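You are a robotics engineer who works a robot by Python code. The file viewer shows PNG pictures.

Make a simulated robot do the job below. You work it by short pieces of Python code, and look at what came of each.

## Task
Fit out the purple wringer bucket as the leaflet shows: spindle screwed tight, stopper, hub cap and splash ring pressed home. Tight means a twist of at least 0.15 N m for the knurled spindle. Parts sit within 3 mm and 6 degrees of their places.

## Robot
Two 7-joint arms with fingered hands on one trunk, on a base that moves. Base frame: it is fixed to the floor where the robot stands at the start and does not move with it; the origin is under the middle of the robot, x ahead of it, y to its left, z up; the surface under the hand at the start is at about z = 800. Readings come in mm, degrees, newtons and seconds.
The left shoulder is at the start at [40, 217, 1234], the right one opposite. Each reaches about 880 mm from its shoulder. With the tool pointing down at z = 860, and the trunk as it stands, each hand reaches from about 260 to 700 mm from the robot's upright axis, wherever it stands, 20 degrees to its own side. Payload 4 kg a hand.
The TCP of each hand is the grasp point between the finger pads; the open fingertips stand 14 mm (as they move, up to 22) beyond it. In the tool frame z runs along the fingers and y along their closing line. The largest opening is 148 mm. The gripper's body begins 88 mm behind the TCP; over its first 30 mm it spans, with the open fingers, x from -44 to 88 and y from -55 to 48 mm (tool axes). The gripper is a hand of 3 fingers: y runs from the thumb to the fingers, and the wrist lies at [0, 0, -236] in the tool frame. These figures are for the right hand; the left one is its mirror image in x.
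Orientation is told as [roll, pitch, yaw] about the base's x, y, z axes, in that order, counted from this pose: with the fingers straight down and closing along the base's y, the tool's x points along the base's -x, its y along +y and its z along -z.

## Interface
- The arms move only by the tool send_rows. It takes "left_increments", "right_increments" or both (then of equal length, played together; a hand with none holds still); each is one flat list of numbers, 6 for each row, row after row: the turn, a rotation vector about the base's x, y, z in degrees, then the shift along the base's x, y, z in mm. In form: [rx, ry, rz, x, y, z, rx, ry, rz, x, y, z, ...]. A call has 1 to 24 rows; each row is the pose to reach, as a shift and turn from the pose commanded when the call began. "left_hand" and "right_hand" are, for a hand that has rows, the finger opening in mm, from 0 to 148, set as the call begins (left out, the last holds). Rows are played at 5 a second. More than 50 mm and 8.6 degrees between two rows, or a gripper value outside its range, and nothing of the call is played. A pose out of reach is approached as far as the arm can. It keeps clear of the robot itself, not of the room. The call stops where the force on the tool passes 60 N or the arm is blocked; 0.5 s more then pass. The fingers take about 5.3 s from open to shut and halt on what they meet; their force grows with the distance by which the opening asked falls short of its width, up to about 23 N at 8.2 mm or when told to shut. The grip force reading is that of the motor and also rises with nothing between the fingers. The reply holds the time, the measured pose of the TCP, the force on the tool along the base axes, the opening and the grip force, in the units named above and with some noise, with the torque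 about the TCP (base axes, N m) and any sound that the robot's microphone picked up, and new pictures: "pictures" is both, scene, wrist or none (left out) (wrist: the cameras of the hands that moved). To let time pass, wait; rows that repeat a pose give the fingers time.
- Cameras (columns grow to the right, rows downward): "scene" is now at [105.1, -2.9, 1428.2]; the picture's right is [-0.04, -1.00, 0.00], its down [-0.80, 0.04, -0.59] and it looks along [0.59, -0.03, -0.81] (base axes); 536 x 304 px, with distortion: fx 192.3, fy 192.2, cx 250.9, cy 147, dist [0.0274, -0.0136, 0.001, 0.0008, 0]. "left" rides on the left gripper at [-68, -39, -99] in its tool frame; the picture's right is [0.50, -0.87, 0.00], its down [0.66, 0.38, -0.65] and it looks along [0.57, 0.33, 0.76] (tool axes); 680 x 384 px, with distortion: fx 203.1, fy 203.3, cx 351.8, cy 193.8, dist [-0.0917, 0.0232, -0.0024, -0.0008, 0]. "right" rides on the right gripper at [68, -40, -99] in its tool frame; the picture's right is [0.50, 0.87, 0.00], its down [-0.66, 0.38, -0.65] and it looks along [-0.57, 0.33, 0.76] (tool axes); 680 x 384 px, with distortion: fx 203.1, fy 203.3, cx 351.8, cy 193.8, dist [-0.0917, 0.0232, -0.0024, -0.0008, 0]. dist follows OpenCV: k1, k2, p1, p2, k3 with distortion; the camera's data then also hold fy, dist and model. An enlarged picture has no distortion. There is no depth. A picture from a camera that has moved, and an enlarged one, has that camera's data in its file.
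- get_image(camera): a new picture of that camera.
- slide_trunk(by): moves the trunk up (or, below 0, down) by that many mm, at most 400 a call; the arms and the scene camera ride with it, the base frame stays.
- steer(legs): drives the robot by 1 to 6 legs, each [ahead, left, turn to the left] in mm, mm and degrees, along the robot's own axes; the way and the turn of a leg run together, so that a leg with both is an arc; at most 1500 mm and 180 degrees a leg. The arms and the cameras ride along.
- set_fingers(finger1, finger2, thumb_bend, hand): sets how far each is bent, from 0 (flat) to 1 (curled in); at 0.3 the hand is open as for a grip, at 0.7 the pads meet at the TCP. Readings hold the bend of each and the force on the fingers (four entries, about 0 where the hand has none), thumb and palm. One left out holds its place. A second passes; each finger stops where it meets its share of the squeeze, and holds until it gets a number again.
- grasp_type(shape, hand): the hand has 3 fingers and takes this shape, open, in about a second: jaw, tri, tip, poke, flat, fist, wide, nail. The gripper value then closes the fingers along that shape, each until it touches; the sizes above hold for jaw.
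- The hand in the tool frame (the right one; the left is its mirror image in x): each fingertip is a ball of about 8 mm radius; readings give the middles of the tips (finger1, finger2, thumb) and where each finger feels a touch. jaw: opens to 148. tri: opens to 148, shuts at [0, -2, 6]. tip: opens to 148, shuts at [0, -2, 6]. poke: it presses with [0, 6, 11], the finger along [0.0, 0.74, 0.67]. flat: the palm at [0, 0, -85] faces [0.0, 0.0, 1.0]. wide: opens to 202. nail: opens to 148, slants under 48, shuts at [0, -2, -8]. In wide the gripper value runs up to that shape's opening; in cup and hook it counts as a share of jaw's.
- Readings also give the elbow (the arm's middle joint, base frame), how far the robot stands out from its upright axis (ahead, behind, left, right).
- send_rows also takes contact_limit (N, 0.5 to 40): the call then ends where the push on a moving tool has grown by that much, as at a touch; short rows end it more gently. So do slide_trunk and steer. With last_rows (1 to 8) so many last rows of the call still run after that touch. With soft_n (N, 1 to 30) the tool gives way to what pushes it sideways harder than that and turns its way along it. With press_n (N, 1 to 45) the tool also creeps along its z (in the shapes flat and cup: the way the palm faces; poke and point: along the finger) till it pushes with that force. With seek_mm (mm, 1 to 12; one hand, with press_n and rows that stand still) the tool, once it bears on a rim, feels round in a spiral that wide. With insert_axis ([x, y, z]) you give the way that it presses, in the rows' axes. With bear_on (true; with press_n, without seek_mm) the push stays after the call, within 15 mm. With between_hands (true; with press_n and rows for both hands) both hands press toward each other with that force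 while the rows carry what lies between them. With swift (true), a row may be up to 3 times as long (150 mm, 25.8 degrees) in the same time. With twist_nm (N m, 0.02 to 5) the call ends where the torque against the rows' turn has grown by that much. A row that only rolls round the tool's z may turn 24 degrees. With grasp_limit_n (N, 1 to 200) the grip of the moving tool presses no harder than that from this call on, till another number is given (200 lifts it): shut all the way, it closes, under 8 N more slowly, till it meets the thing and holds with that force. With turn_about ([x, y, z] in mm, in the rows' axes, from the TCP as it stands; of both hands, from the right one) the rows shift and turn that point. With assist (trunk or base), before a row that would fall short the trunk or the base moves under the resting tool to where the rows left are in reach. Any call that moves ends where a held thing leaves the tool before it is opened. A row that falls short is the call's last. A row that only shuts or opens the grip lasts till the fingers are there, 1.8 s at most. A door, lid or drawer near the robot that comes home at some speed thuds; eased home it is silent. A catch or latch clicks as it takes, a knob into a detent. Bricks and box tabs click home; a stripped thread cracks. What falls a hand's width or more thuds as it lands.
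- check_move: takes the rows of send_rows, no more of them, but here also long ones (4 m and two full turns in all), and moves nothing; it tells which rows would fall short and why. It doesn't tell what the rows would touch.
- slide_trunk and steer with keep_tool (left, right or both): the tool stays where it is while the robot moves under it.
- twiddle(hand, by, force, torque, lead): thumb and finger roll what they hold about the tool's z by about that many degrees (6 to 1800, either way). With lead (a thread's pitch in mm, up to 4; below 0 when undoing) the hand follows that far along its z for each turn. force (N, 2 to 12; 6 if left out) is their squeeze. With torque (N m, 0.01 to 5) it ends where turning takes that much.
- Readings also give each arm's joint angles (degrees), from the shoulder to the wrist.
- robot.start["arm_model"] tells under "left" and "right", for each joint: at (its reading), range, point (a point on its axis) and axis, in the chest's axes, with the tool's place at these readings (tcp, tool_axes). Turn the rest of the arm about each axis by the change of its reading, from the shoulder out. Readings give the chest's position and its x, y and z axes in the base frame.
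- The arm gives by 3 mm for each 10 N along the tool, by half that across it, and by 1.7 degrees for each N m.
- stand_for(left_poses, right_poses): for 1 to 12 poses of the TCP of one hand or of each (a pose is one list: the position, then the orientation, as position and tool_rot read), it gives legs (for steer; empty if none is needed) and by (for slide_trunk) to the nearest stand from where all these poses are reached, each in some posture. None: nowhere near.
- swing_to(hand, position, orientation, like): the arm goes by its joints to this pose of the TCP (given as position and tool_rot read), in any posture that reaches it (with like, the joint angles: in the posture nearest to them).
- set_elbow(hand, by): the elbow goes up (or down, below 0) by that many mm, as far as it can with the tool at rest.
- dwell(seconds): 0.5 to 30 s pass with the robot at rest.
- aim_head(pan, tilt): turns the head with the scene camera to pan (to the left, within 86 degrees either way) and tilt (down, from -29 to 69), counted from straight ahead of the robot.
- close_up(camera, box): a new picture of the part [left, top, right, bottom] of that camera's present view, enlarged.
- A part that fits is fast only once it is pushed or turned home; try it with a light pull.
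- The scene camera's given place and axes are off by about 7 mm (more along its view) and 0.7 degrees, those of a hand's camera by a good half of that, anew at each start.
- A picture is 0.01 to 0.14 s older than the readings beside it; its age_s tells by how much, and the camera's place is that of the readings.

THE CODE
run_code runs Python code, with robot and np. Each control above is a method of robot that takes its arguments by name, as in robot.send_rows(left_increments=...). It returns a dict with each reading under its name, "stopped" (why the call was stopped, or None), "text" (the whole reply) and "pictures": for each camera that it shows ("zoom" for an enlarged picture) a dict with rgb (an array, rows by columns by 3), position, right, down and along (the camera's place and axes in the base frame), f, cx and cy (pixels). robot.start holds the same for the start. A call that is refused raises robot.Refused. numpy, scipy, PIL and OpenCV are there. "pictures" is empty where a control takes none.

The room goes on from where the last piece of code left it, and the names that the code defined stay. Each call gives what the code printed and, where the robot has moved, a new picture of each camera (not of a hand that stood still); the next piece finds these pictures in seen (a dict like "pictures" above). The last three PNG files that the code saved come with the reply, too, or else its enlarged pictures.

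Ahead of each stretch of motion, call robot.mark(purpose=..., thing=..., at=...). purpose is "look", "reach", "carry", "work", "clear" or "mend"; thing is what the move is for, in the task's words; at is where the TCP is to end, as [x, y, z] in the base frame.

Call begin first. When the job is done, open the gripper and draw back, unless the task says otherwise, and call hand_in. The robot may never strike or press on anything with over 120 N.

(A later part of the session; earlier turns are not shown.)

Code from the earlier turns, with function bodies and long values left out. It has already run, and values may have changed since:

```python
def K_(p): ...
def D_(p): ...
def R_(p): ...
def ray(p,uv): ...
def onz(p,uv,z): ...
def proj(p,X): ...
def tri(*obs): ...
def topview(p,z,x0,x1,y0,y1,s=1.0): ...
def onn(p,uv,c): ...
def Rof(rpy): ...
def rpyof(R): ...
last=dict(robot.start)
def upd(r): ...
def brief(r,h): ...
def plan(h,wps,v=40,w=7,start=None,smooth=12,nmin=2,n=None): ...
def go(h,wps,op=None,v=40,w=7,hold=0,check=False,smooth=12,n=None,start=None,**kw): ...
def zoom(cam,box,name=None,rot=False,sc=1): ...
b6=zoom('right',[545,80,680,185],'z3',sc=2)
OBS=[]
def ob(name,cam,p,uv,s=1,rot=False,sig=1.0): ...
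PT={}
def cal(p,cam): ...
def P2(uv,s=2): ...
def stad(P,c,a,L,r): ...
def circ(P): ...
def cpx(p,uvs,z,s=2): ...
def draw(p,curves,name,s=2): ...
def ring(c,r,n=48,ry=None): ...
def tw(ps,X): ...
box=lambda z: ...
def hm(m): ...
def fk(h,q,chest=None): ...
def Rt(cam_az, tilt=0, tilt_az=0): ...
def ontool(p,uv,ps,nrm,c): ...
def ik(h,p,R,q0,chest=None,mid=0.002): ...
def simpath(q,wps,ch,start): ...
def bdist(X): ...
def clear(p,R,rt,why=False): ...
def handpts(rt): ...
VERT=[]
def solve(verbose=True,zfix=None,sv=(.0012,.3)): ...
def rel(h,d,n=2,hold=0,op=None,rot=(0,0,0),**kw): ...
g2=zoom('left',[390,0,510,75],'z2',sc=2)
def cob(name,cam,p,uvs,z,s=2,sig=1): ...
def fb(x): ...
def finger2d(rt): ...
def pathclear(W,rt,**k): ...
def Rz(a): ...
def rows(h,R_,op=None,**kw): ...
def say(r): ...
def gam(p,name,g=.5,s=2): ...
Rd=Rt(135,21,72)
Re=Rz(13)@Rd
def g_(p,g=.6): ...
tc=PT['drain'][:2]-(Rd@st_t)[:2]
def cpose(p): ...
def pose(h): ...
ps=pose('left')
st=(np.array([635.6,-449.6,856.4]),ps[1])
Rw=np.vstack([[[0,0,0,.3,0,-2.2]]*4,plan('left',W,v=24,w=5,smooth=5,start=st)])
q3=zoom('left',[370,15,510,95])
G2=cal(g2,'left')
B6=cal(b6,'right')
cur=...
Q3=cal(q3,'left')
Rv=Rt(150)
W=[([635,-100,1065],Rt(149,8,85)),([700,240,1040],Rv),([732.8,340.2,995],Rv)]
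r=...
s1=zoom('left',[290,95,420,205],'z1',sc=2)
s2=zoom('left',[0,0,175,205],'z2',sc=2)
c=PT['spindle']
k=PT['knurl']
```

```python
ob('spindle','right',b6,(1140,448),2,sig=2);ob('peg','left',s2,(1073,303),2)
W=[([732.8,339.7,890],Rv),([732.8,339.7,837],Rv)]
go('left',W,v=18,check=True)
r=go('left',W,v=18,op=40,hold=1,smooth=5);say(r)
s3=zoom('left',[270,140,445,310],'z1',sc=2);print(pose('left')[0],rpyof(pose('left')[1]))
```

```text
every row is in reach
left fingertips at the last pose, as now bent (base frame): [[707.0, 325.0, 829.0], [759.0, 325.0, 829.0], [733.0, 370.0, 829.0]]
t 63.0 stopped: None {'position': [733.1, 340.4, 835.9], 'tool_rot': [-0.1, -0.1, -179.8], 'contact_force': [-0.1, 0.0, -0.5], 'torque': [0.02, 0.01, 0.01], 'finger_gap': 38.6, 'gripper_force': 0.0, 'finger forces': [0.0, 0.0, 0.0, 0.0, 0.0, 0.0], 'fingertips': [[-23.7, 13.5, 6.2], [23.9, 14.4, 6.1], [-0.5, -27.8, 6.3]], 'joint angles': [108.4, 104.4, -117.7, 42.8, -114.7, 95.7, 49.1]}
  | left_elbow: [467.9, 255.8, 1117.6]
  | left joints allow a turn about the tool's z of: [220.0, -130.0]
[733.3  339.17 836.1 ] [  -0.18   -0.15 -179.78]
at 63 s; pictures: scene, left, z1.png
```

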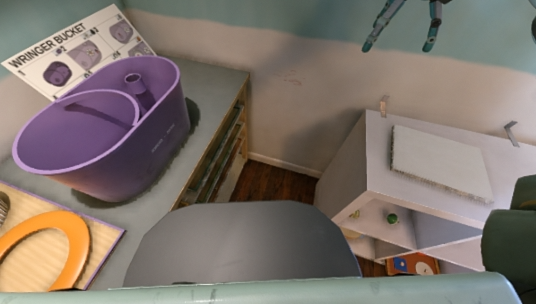

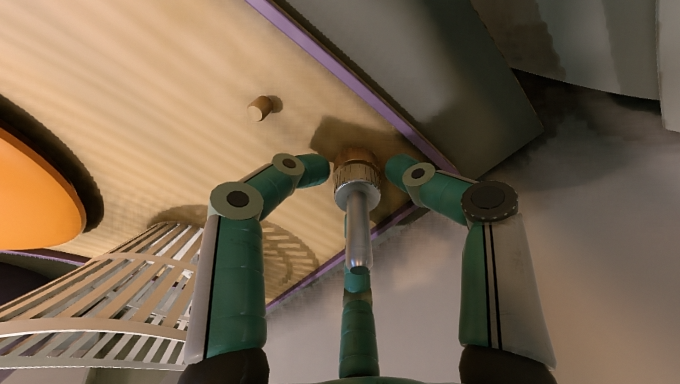

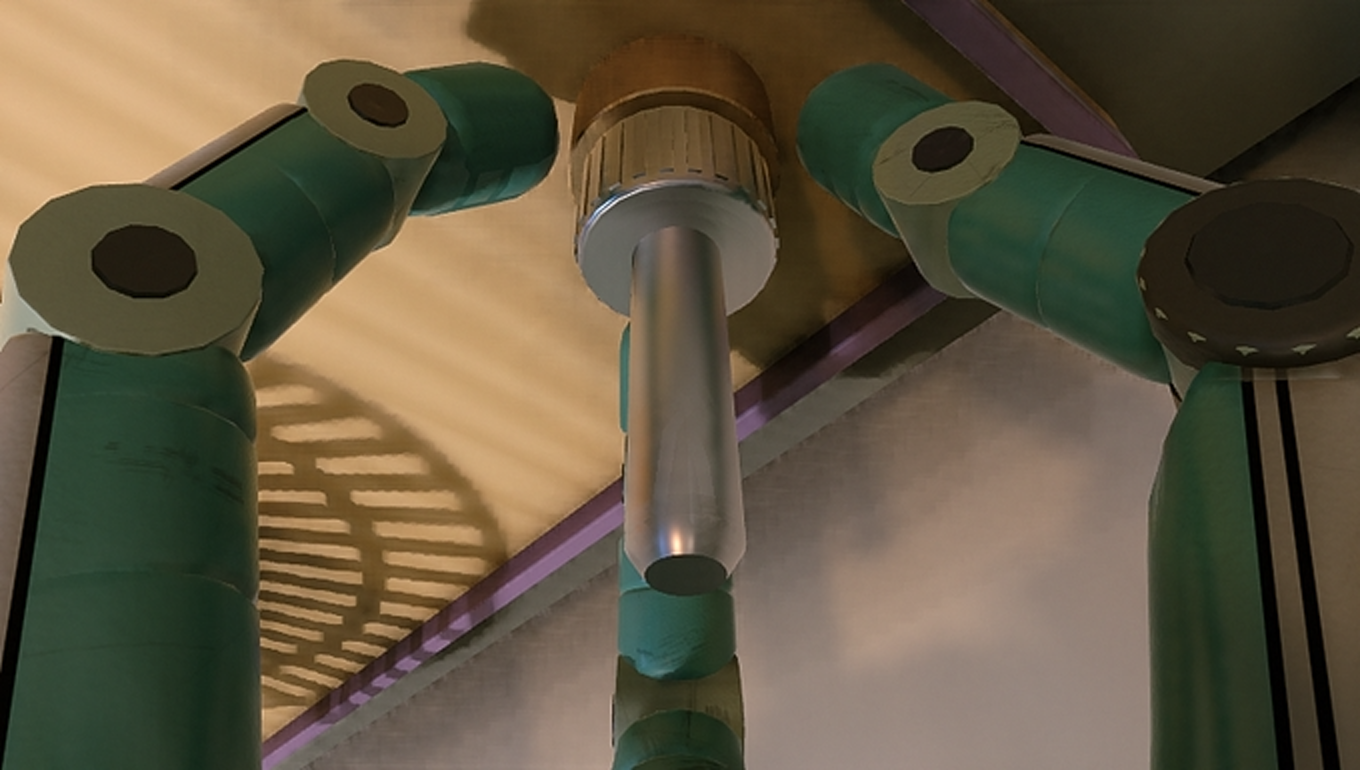

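```python
ob('spindle','left',s3,(686,574),2)
cob('knurl','left',s3,[(579,250),(605,207),(676,185),(748,206),(775,250),(745,304),(612,307)],838)
solve(['spindle','knurl','post'])
c=PT['spindle'];k=PT['knurl']
draw(cal(s3,'left'),[ring(c,4),ring(k,6),ring(k,13.2),ring(k-[0,0,16],14),ring([*c[:2],819],16),ring([*c[:2],806],16)],'z1');
d=k+[0,0,-8+6]-pose('left')[0];print(d);assert np.linalg.norm(d)<3
r=rel('left',d,n=1,hold=5,op=0,grasp_limit_n=200)
s4=zoom('left',[270,140,445,310],'z2',sc=2);print(pose('left')[0],rpyof(pose('left')[1]))
```

```text
knurl [734.98 338.34  13.25] [ 0.3  0.1 -0.3 -0.1  0.3 -0.1 -0.2]
scene [-0.61  0.05 -0.33] [2.55 2.68 3.3 ] +- [0.18 0.14 0.12] [1.97 2.3  1.44]
left [ 0.   -0.27  0.25] [-2.54 -6.05  4.64] +- [0.09 0.09 0.08] [0.37 0.55 0.55]
right [-0.37 -0.37 -0.47] [-0.75  4.76  5.12] +- [0.15 0.09 0.08] [0.79 1.07 0.89]
knurl [731.7 340.3 841.6] +- [0.6 0.4 1.2] [0.3 0.3 0.2]
post [ 597.5 -209.3  879.3] +- [0.5 0.6 0.9] [0.1 0.8 0.1 0.1]
spindle [731.8 340.2 886. ] +- [0.5 0.4 0.9] [0.1 0.1 1.7 0.1]
[-1.57  1.11  3.45]
Traceback (most recent call last):
  File "code58", line 7, in <module>
    d=k+[0,0,-8+6]-pose('left')[0];print(d);assert np.linalg.norm(d)<3
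                                                   ^^^^^^^^^^^^^^^^^^^
AssertionError
at 63 s; pictures: z1.png
```

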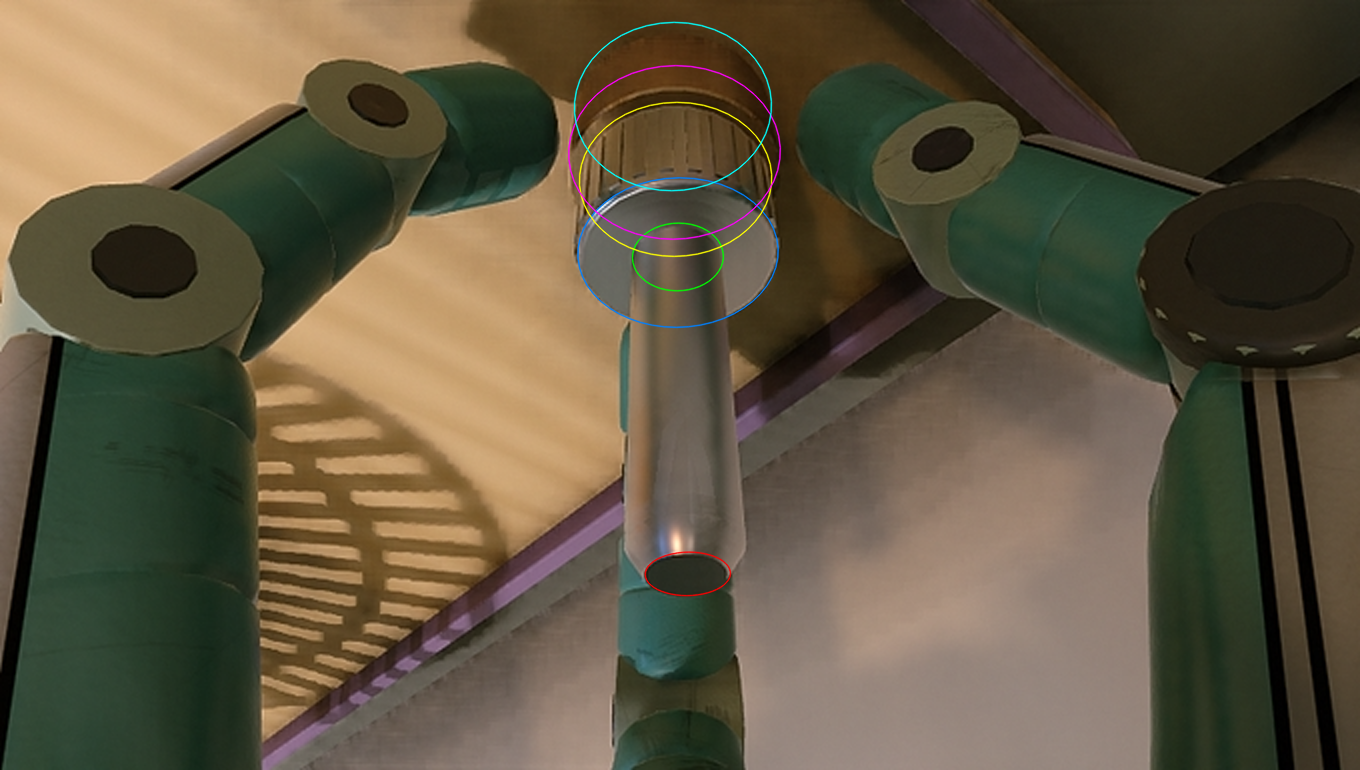

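```python
r=rel('left',[-1.4,1.0,4.2],n=1,hold=5,op=0,grasp_limit_n=200)
s4=zoom('left',[270,140,445,310],'z2',sc=2);psp=pose('left');print(psp[0],rpyof(psp[1]))
```

```text
t 65.5 stopped: None {'position': [732.0, 341.4, 839.0], 'tool_rot': [-0.1, 0.0, -179.9], 'contact_force': [0.9, 1.3, -0.2], 'torque': [0.02, 0.01, -0.03], 'finger_gap': 20.8, 'gripper_force': 22.8, 'finger forces': [20.6, 21.5, 0.0, 0.1, 23.1, 0.1], 'fingertips': [[-15.7, 10.6, 5.6], [16.3, 7.9, 4.7], [-0.2, -16.3, 5.8]], 'joint angles': [107.1, 104.9, -115.7, 43.8, -115.6, 96.4, 49.2]}
  | left joints allow a turn about the tool's z of: [220.0, -130.0]
[732.28 341.6  838.66] [  -0.15   -0.11 -179.88]
at 65 s; pictures: scene, left, z2.png
```

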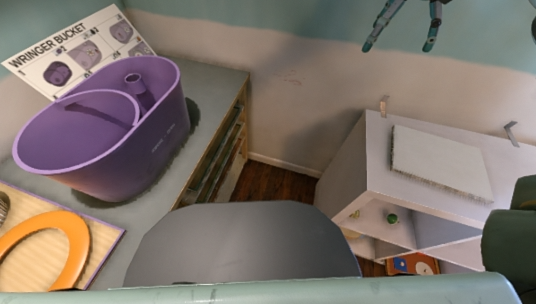

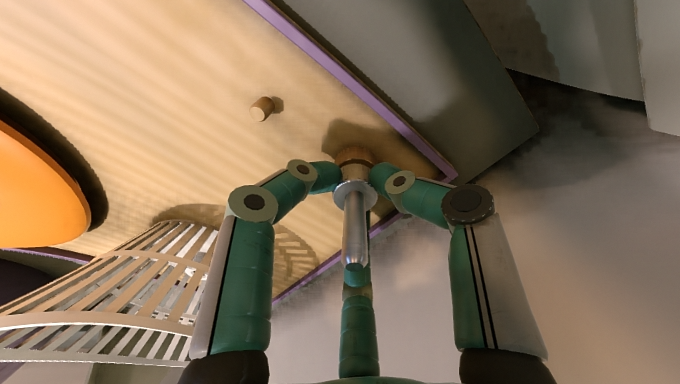

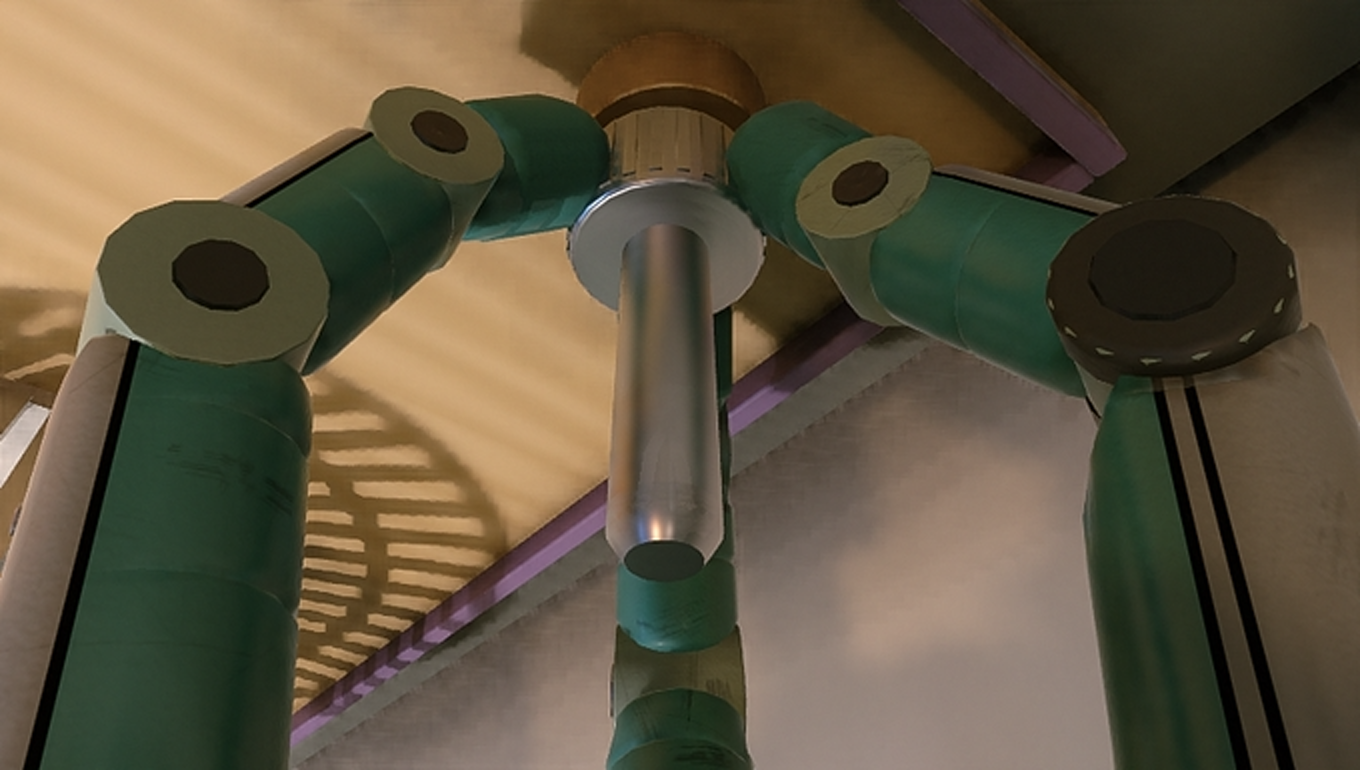

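```python
p0=psp[0]
W=[(p0+[0,0,40],None),([695,275,990],Rv),([630,0,1068],Rv),([600,-170,1068],Rv),([597.5,-209.3,1050],Rv)]
go('left',W,v=40,smooth=14,check=True);pathclear(W,19,smooth=14);print(plan('left',W,v=40,smooth=14)[:2])
robot.mark(purpose='carry',thing='spindle',at=[597.5,-209.3,897])
r=go('left',W,v=40,smooth=14);say(r)
t1=zoom('left',[270,140,445,310],'z1',sc=2);t2=zoom('left',[298,70,411,134],'z2',sc=2)
uv=proj(cal(robot.get_image(camera='scene')['pictures']['scene'],'scene'),pose('left')[0]+[0,0,10])[0];print(uv)
t3=zoom('scene',[max(0,uv[0]-45),uv[1]-28,max(0,uv[0]-45)+90,uv[1]+28],'z3',sc=2)
```

```text
every row is in reach
left fingertips at the last pose, as now bent (base frame): [[581.0, -220.0, 1046.0], [613.0, -219.0, 1046.0], [597.0, -193.0, 1045.0]]
least room 39.2 at [ 616.22  -78.07 1068.  ] [('wall', 'finger', 39.2), ('arc', 'finger', 39.2), ('holder', 'finger', 301.0)]
[[-0.   -0.   -0.   -0.12 -0.22 19.35]
 [-0.02 -0.02 -0.02 -5.23 -9.34 54.98]]
t 71.4 stopped: None {'position': [598.6, -207.2, 1051.1], 'tool_rot': [0.2, 0.3, 179.7], 'contact_force': [0.0, -0.2, -1.0], 'torque': [0.0, 0.01, 0.02], 'finger_gap': 20.8, 'gripper_force': 23.0, 'finger forces': [21.1, 21.4, 0.0, 0.0, 22.2, 0.0], 'fingertips': [[-17.2, 10.3, 4.9], [16.3, 7.9, 4.7], [-0.2, -16.3, 5.8]], 'joint angles': [-34.5, 121.0, 41.0, 110.6, -96.8, 99.9, 146.1]}
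  | left_touch: [[-12.1, 8.6, 5.4], [12.0, 7.3, 5.7], [-0.4, -12.4, 6.5]]
  | left_elbow: [553.5, 69.9, 1310.5]
  | left joints allow a turn about the tool's z of: [310.0, -30.0]
[ 62.26 109.67]
at 71 s; pictures: scene, left, z1.png, z2.png, z3.png
```

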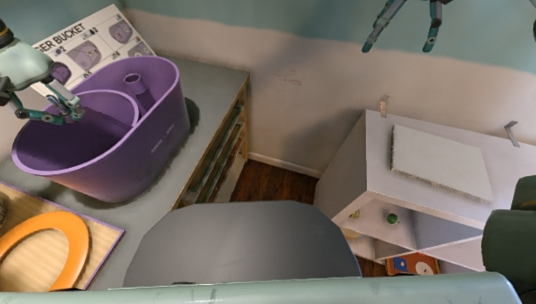

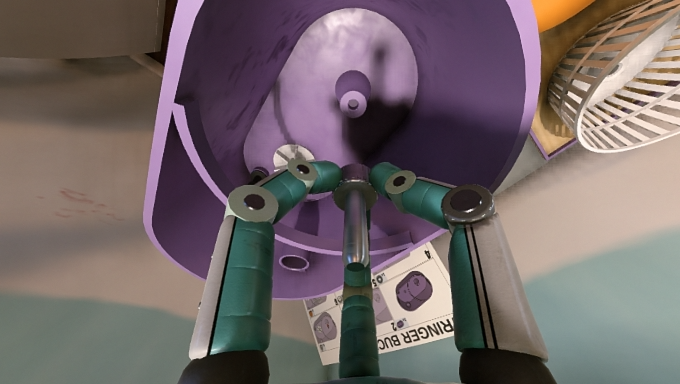

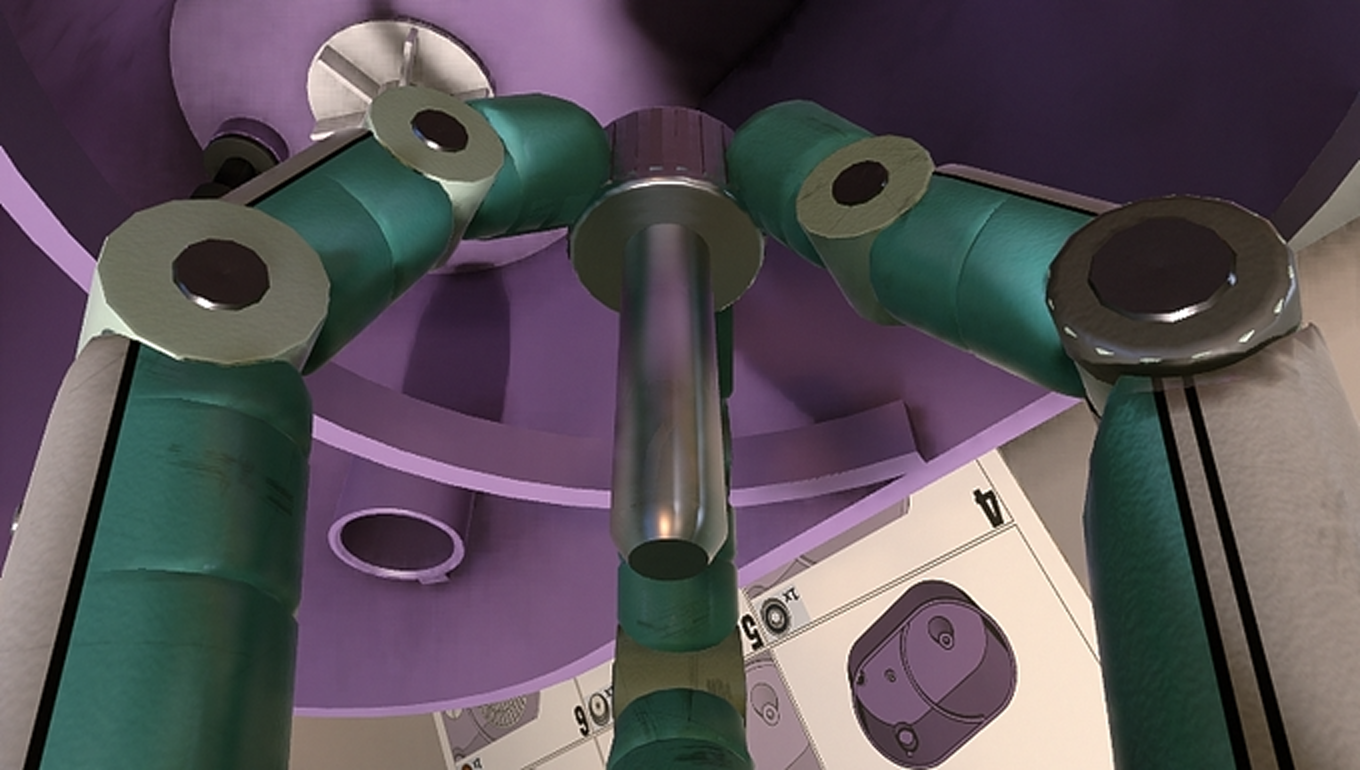

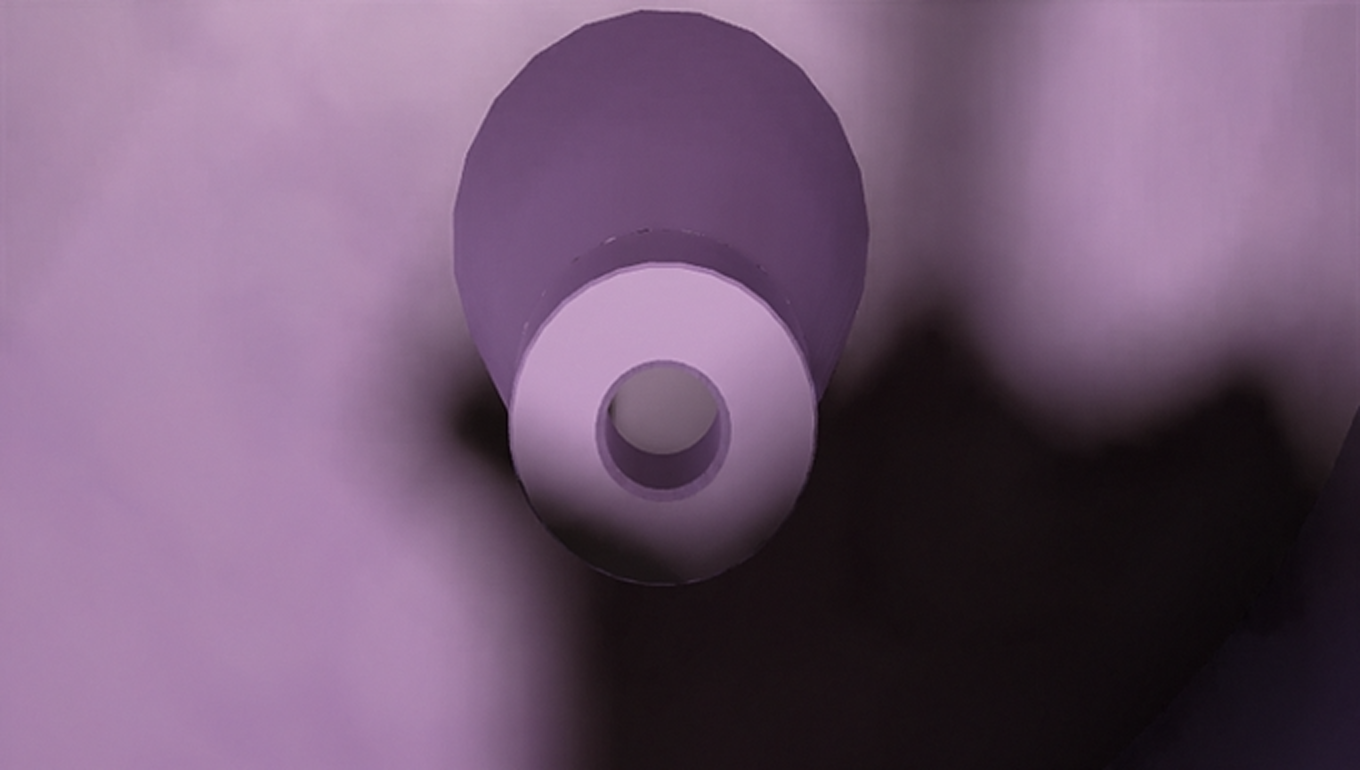

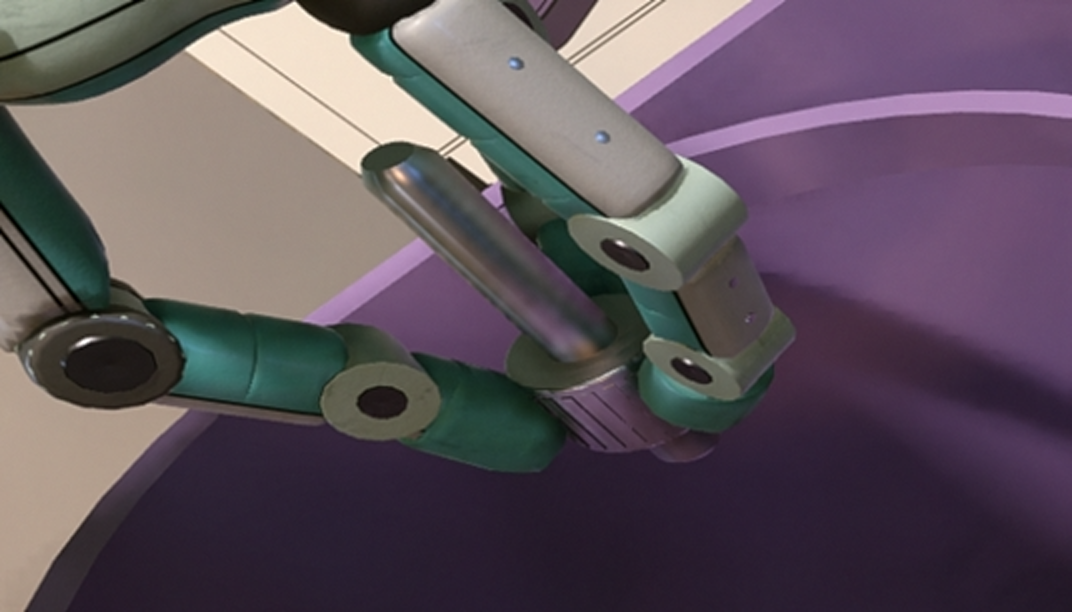

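```python
ob('post','left',t2,(663,431),2);solve(['post'])
T1=cal(t1,'left');T3=cal(t3,'scene');ps=pose('left');print(ps[0],rpyof(ps[1]))
zk=ps[0][2]+3.6
kc,res=cpx(T1,[(570,247),(597,205),(668,184),(738,206),(762,250),(732,302),(603,302)],zk);print(kc,res)
top=onz(T1,P2((668,559)),zk+44.4);print(top,tri((T1,P2((668,559))),(T3,P2((388,157)))))
print(onz(cal(t2,'left'),P2((663,431)),879.4))
kc3=np.array([*kc[:2],zk]);ax_=(top-kc3)/np.linalg.norm(top-kc3);print(np.degrees(ax_))
cur=[ring(top,4),ring(kc3,13),ring(kc3-16*ax_,13.6),ring(kc3-26*ax_,5.5)]
draw(T1,cur,'z1');draw(g_(T3,.7),cur,'z2');
```

```text
scene [-0.62  0.04 -0.34] [2.7  2.53 3.4 ] +- [0.18 0.14 0.12] [1.96 2.29 1.44]
left [ 0.04 -0.25  0.23] [-2.47 -6.07  4.78] +- [0.09 0.08 0.08] [0.37 0.55 0.52]
right [-0.37 -0.36 -0.47] [-1.08  4.75  5.58] +- [0.15 0.09 0.08] [0.77 1.06 0.88]
post [ 598.1 -210.2  880. ] +- [0.4 0.4 0.9] [0.5 1.9 0.1 0.1 0.2]
[ 598.45 -209.15 1052.32] [  0.11   0.12 179.62]
[ 597.43 -209.84   12.64] [ 0.4  0.  -0.3 -0.   0.2  0.  -0.3]
[ 596.17 -209.49 1100.32] (array([ 597. , -210. , 1099.2]), [0.5, 0.5])
[ 598.73 -210.96  879.4 ]
[-1.62  0.46 57.27]
at 71 s; pictures: z1.png, z2.png
```

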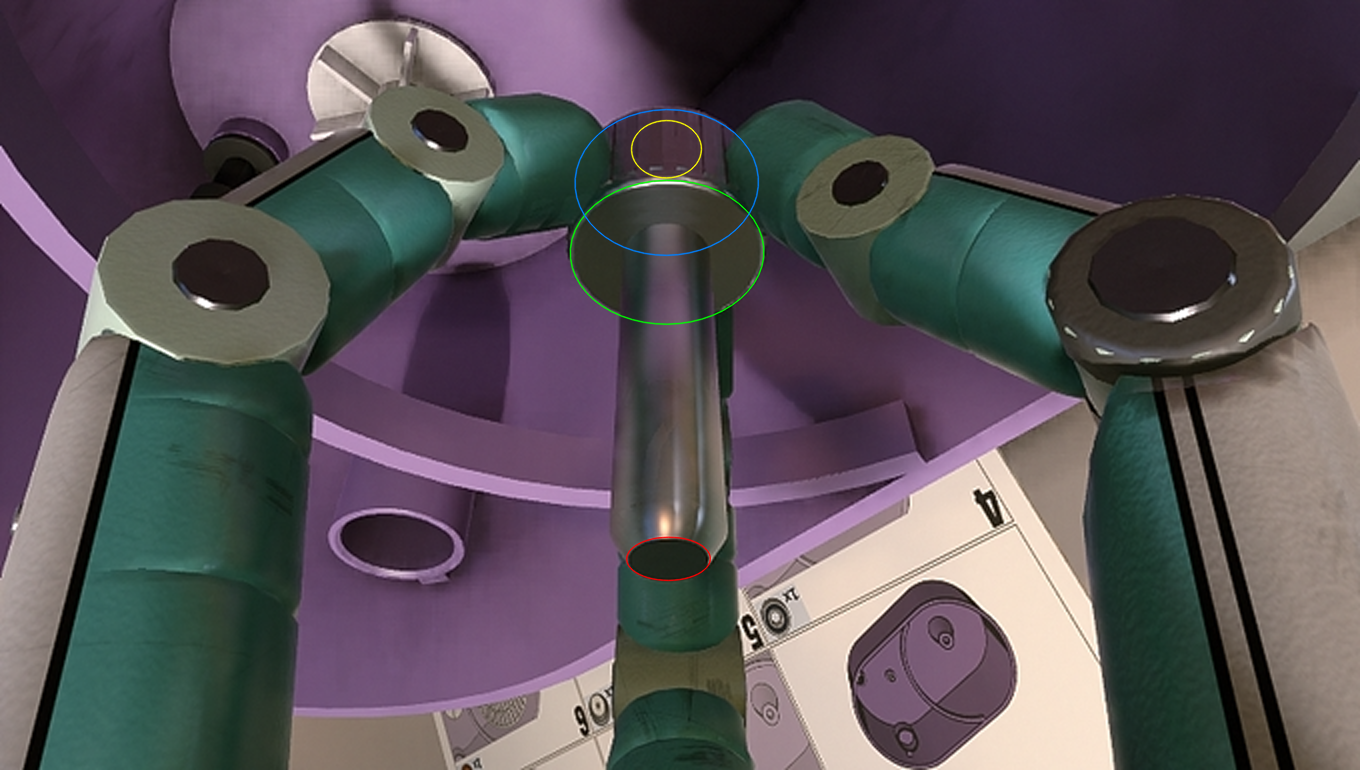

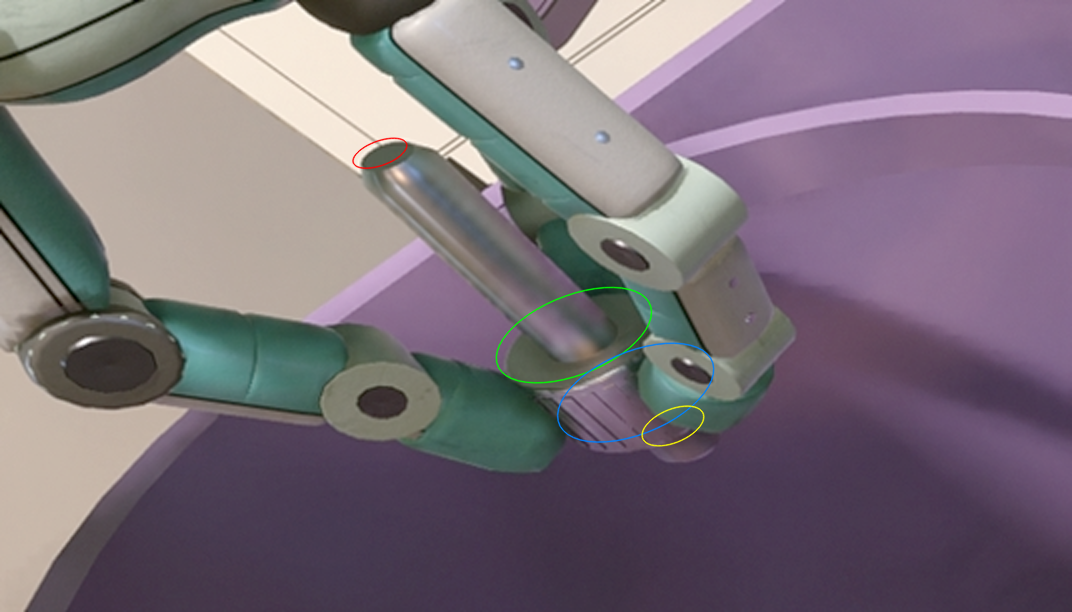

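```python
W=[([598.6,-209.7,916],Rv)];pathclear(W,19)
r=go('left',W,v=26,hold=1);say(r)
u1=zoom('left',[295,110,420,215]);gam(u1,'z1',.6);ps=pose('left');print(ps[0],rpyof(ps[1]))
```

```text
least room 16.5 at [ 598.6 -209.7  916. ] [('wall', 'cam', 16.5), ('arc', 'cam', 16.5), ('holder', 'finger', 154.9)]
t 73.3 stopped: None {'position': [596.8, -209.8, 915.4], 'tool_rot': [-0.2, 0.1, -179.8], 'contact_force': [-1.1, -0.4, -1.6], 'torque': [0.0, 0.02, 0.02], 'finger_gap': 20.8, 'gripper_force': 23.2, 'finger forces': [21.1, 21.6, 0.0, 0.0, 22.3, 0.0], 'fingertips': [[-17.2, 10.3, 4.9], [16.3, 7.9, 4.7], [-0.2, -16.3, 5.8]], 'joint angles': [-53.1, 118.1, 40.7, 115.6, -105.0, 81.6, 160.5]}
  | left_touch: [[-12.4, 8.6, 5.3], [12.3, 6.3, 5.3], [0.2, -12.7, 5.8]]
  | left_elbow: [577.8, 54.7, 1245.9]
  | left joints allow a turn about the tool's z of: [330.0, -10.0]
[ 596.61 -210.5   915.16] [  -0.13    0.13 -179.86]
at 73 s; pictures: scene, left, z1.png
```

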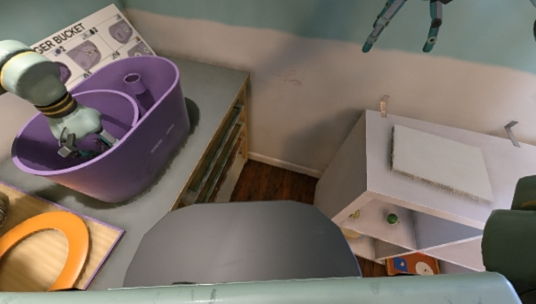

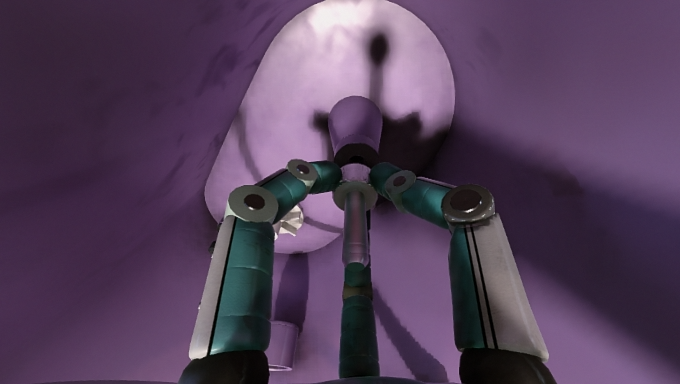

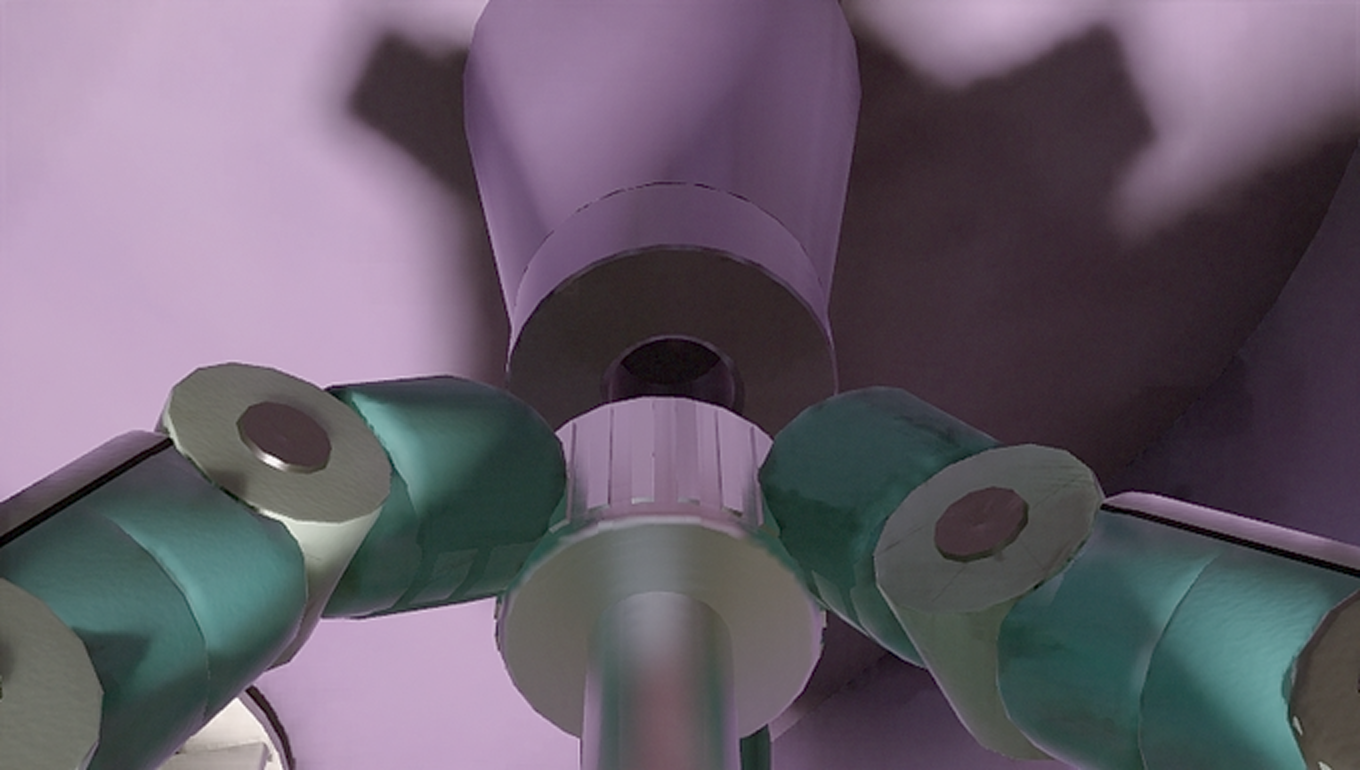

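```python
U1=cal(u1,'left')
ppx=[(509,385),(530,318),(590,266),(670,249),(755,268),(812,320),(834,385)]
for z in (879,880,881):print(z,cpx(U1,ppx,z))
kc,res=cpx(U1,[(500,625),(540,560),(660,522),(780,558),(820,630),(785,705),(540,705)],ps[0][2]+2.5);print(kc,res)
pc=cpx(U1,ppx,879.8)[0];d=pc[:2]-(kc[:2]+[.5,-.1]);print(d);assert np.linalg.norm(d)<4
r=rows('left',[[0,0,0,*d,-z] for z in (2,5,7,9,11,13,15,17,19,21,23,25)],contact_limit=4)
u2=zoom('left',[295,110,420,215]);gam(u2,'z1',.6);ps=pose('left');print(ps[0],rpyof(ps[1]))
```

```text
879 (array([ 597.78, -210.59,   16.61]), array([-0.1,  0.1,  0.1, -0.1, -0. , -0.1,  0.1]))
880 (array([ 597.22, -210.29,   16.48]), array([-0.1,  0.1,  0.1, -0.1, -0. , -0.1,  0.1]))
881 (array([ 596.65, -210.  ,   16.35]), array([-0.1,  0.1,  0.1, -0.1, -0. , -0.1,  0.1]))
[ 596.22 -211.44   12.82] [ 0.4  0.1 -0.4 -0.   0.2  0.  -0.4]
[0.61 1.19]
t 75.2 stopped: stopped in row 7 (left hand): the force on the tool changed by as much as was asked; the commanded pose now lies on the row's line, as far along as the tool got {'position': [597.8, -208.6, 902.2], 'tool_rot': [-0.2, 0.1, -179.8], 'contact_force': [0.5, 2.0, -1.7], 'torque': [0.01, 0.02, 0.03], 'finger_gap': 21.2, 'gripper_force': 22.6, 'finger forces': [20.9, 21.6, 0.0, 0.0, 23.4, 0.0], 'fingertips': [[-15.7, 10.0, 4.8], [16.3, 7.9, 4.7], [-0.2, -16.3, 5.8]], 'joint angles': [-54.7, 118.0, 40.3, 115.7, -105.7, 79.8, 161.5]}
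  | left_touch: [[-12.5, 8.1, 5.4], [12.2, 7.4, 5.6], [0.2, -11.6, 5.3]]
  | left_elbow: [585.1, 53.7, 1242.1]
  | left joints allow a turn about the tool's z of: [330.0, -10.0]
  | stopped in row 7 (left hand): the force on the tool changed by as much as was asked; the commanded pose now lies on the row's line, as far along as the tool got
[ 597.14 -209.94  902.75] [  -0.06   -0.01 -179.78]
at 75 s; pictures: scene, left, z1.png
```

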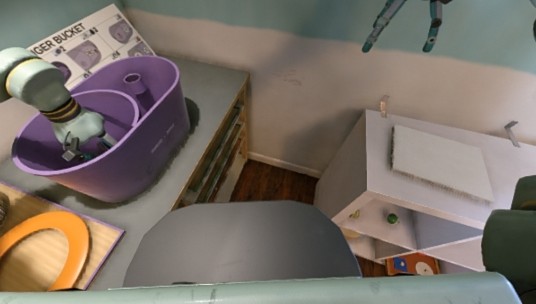

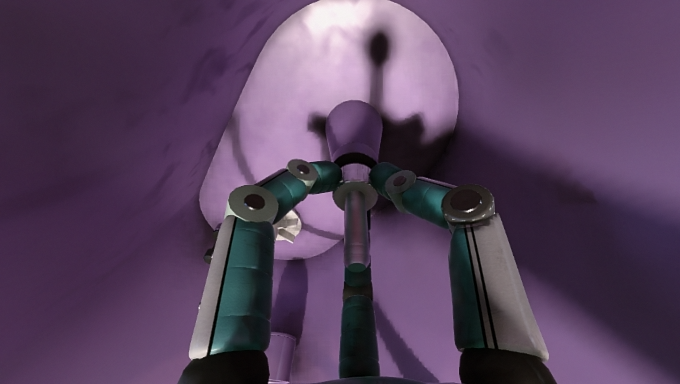

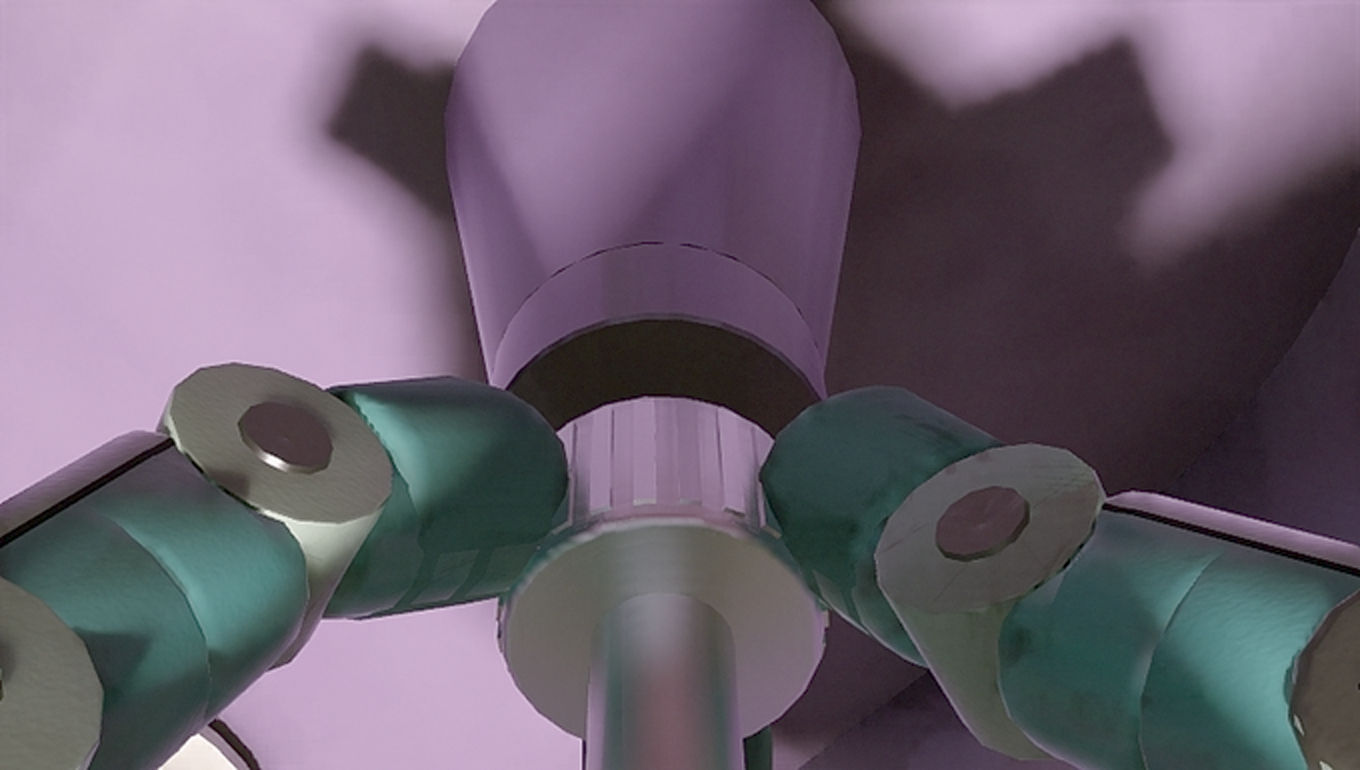

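```python
robot.mark(purpose='work',thing='spindle',at=[597.5,-209.3,894])
r=rows('left',[[0,0,0,.2,.8,0]]*5,press_n=4)
u3=zoom('left',[295,110,420,215]);gam(u3,'z1',.6);ps=pose('left');print(ps[0],rpyof(ps[1]))
```

```text
t 76.9 stopped: None {'position': [597.8, -208.5, 901.9], 'tool_rot': [-0.1, 0.1, -179.8], 'contact_force': [-0.7, 0.1, 3.7], 'torque': [0.06, 0.04, 0.0], 'finger_gap': 21.5, 'gripper_force': 22.2, 'finger forces': [22.1, 21.5, 0.1, 0.0, 23.6, 0.0], 'fingertips': [[-15.7, 10.0, 4.8], [16.3, 7.9, 4.7], [-0.2, -16.3, 5.8]], 'joint angles': [-54.7, 118.0, 40.2, 115.6, -105.7, 79.7, 161.4]}
  | left_mean force: [0.32, -0.26, 2.7]
  | left_touch: [[-11.9, 7.1, 5.0], [12.2, 7.0, 4.9], [0.0, -11.7, 6.8]]
  | left_elbow: [579.4, 52.7, 1241.6]
  | left joints allow a turn about the tool's z of: [330.0, -10.0]
[ 597.08 -209.82  902.46] [   0.02    0.04 -179.83]
at 77 s; pictures: scene, z1.png
```

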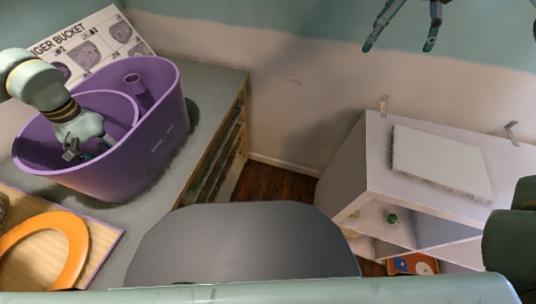

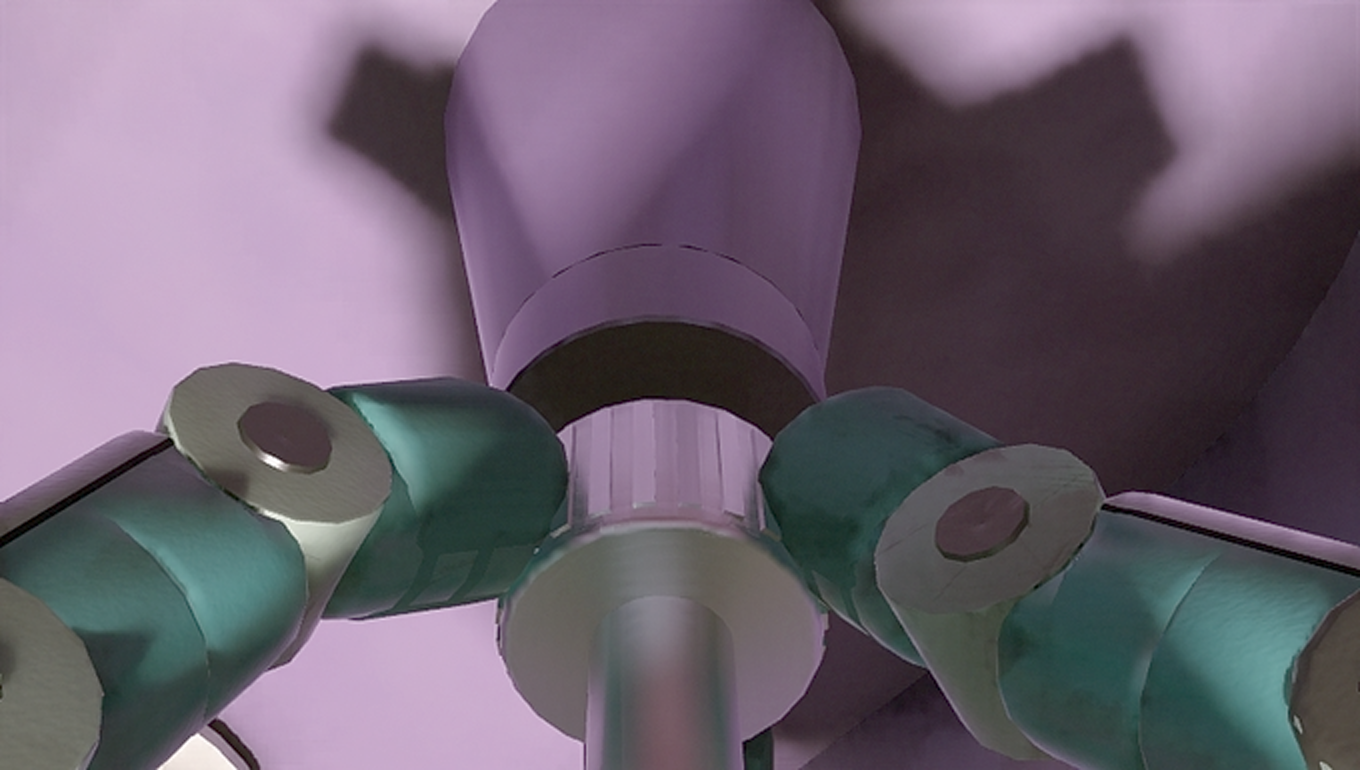

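```python
def turnrows(total,step):
    n=int(np.ceil(abs(total)/step))+1;vel=np.ones(n);vel[0]=vel[-1]=.5;a=np.cumsum(vel)/vel.sum()*total
    return [[0,0,x,0,0,0] for x in a]
Rw=turnrows(-320,16);print(len(Rw))
print(robot.check_move(left_increments=[float(x) for x in np.ravel(Rw)])['text'])
try:
    r=rows('left',Rw,press_n=3,twist_nm=0.18,turn_about=[0,-0.6,0],grasp_limit_n=14)
except robot.Refused as e: print('refused',e)
u4=zoom('left',[295,110,420,215]);gam(u4,'z1',.6);ps=pose('left');print(ps[0],rpyof(ps[1]))
```

```text
21
every row is in reach
left fingertips at the last pose, as now bent (base frame): [[591.0, -226.0, 896.0], [615.0, -205.0, 896.0], [586.0, -195.0, 895.0]]
t 81.8 stopped: None {'position': [596.6, -209.7, 900.7], 'tool_rot': [-0.2, -0.1, -140.0], 'contact_force': [-0.6, -0.8, 1.4], 'torque': [-0.01, 0.0, 0.04], 'finger_gap': 21.3, 'gripper_force': 14.6, 'finger forces': [13.4, 11.4, 0.0, 0.0, 13.9, 0.0], 'fingertips': [[-16.9, 8.7, 5.6], [16.3, 7.9, 4.7], [-0.6, -17.1, 6.3]], 'joint angles': [-44.0, 128.5, 19.9, 115.4, -91.4, 61.3, -156.2]}
  | left_touch: [[-12.2, 7.0, 4.3], [10.9, 5.6, 5.1], [0.3, -13.4, 6.1]]
  | left_elbow: [566.9, 19.0, 1304.1]
  | left joints allow a turn about the tool's z of: [10.0, -330.0]
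[ 596.55 -209.67  901.36] [  -0.31   -0.19 -139.98]
at 82 s; pictures: scene, left, z1.png
```

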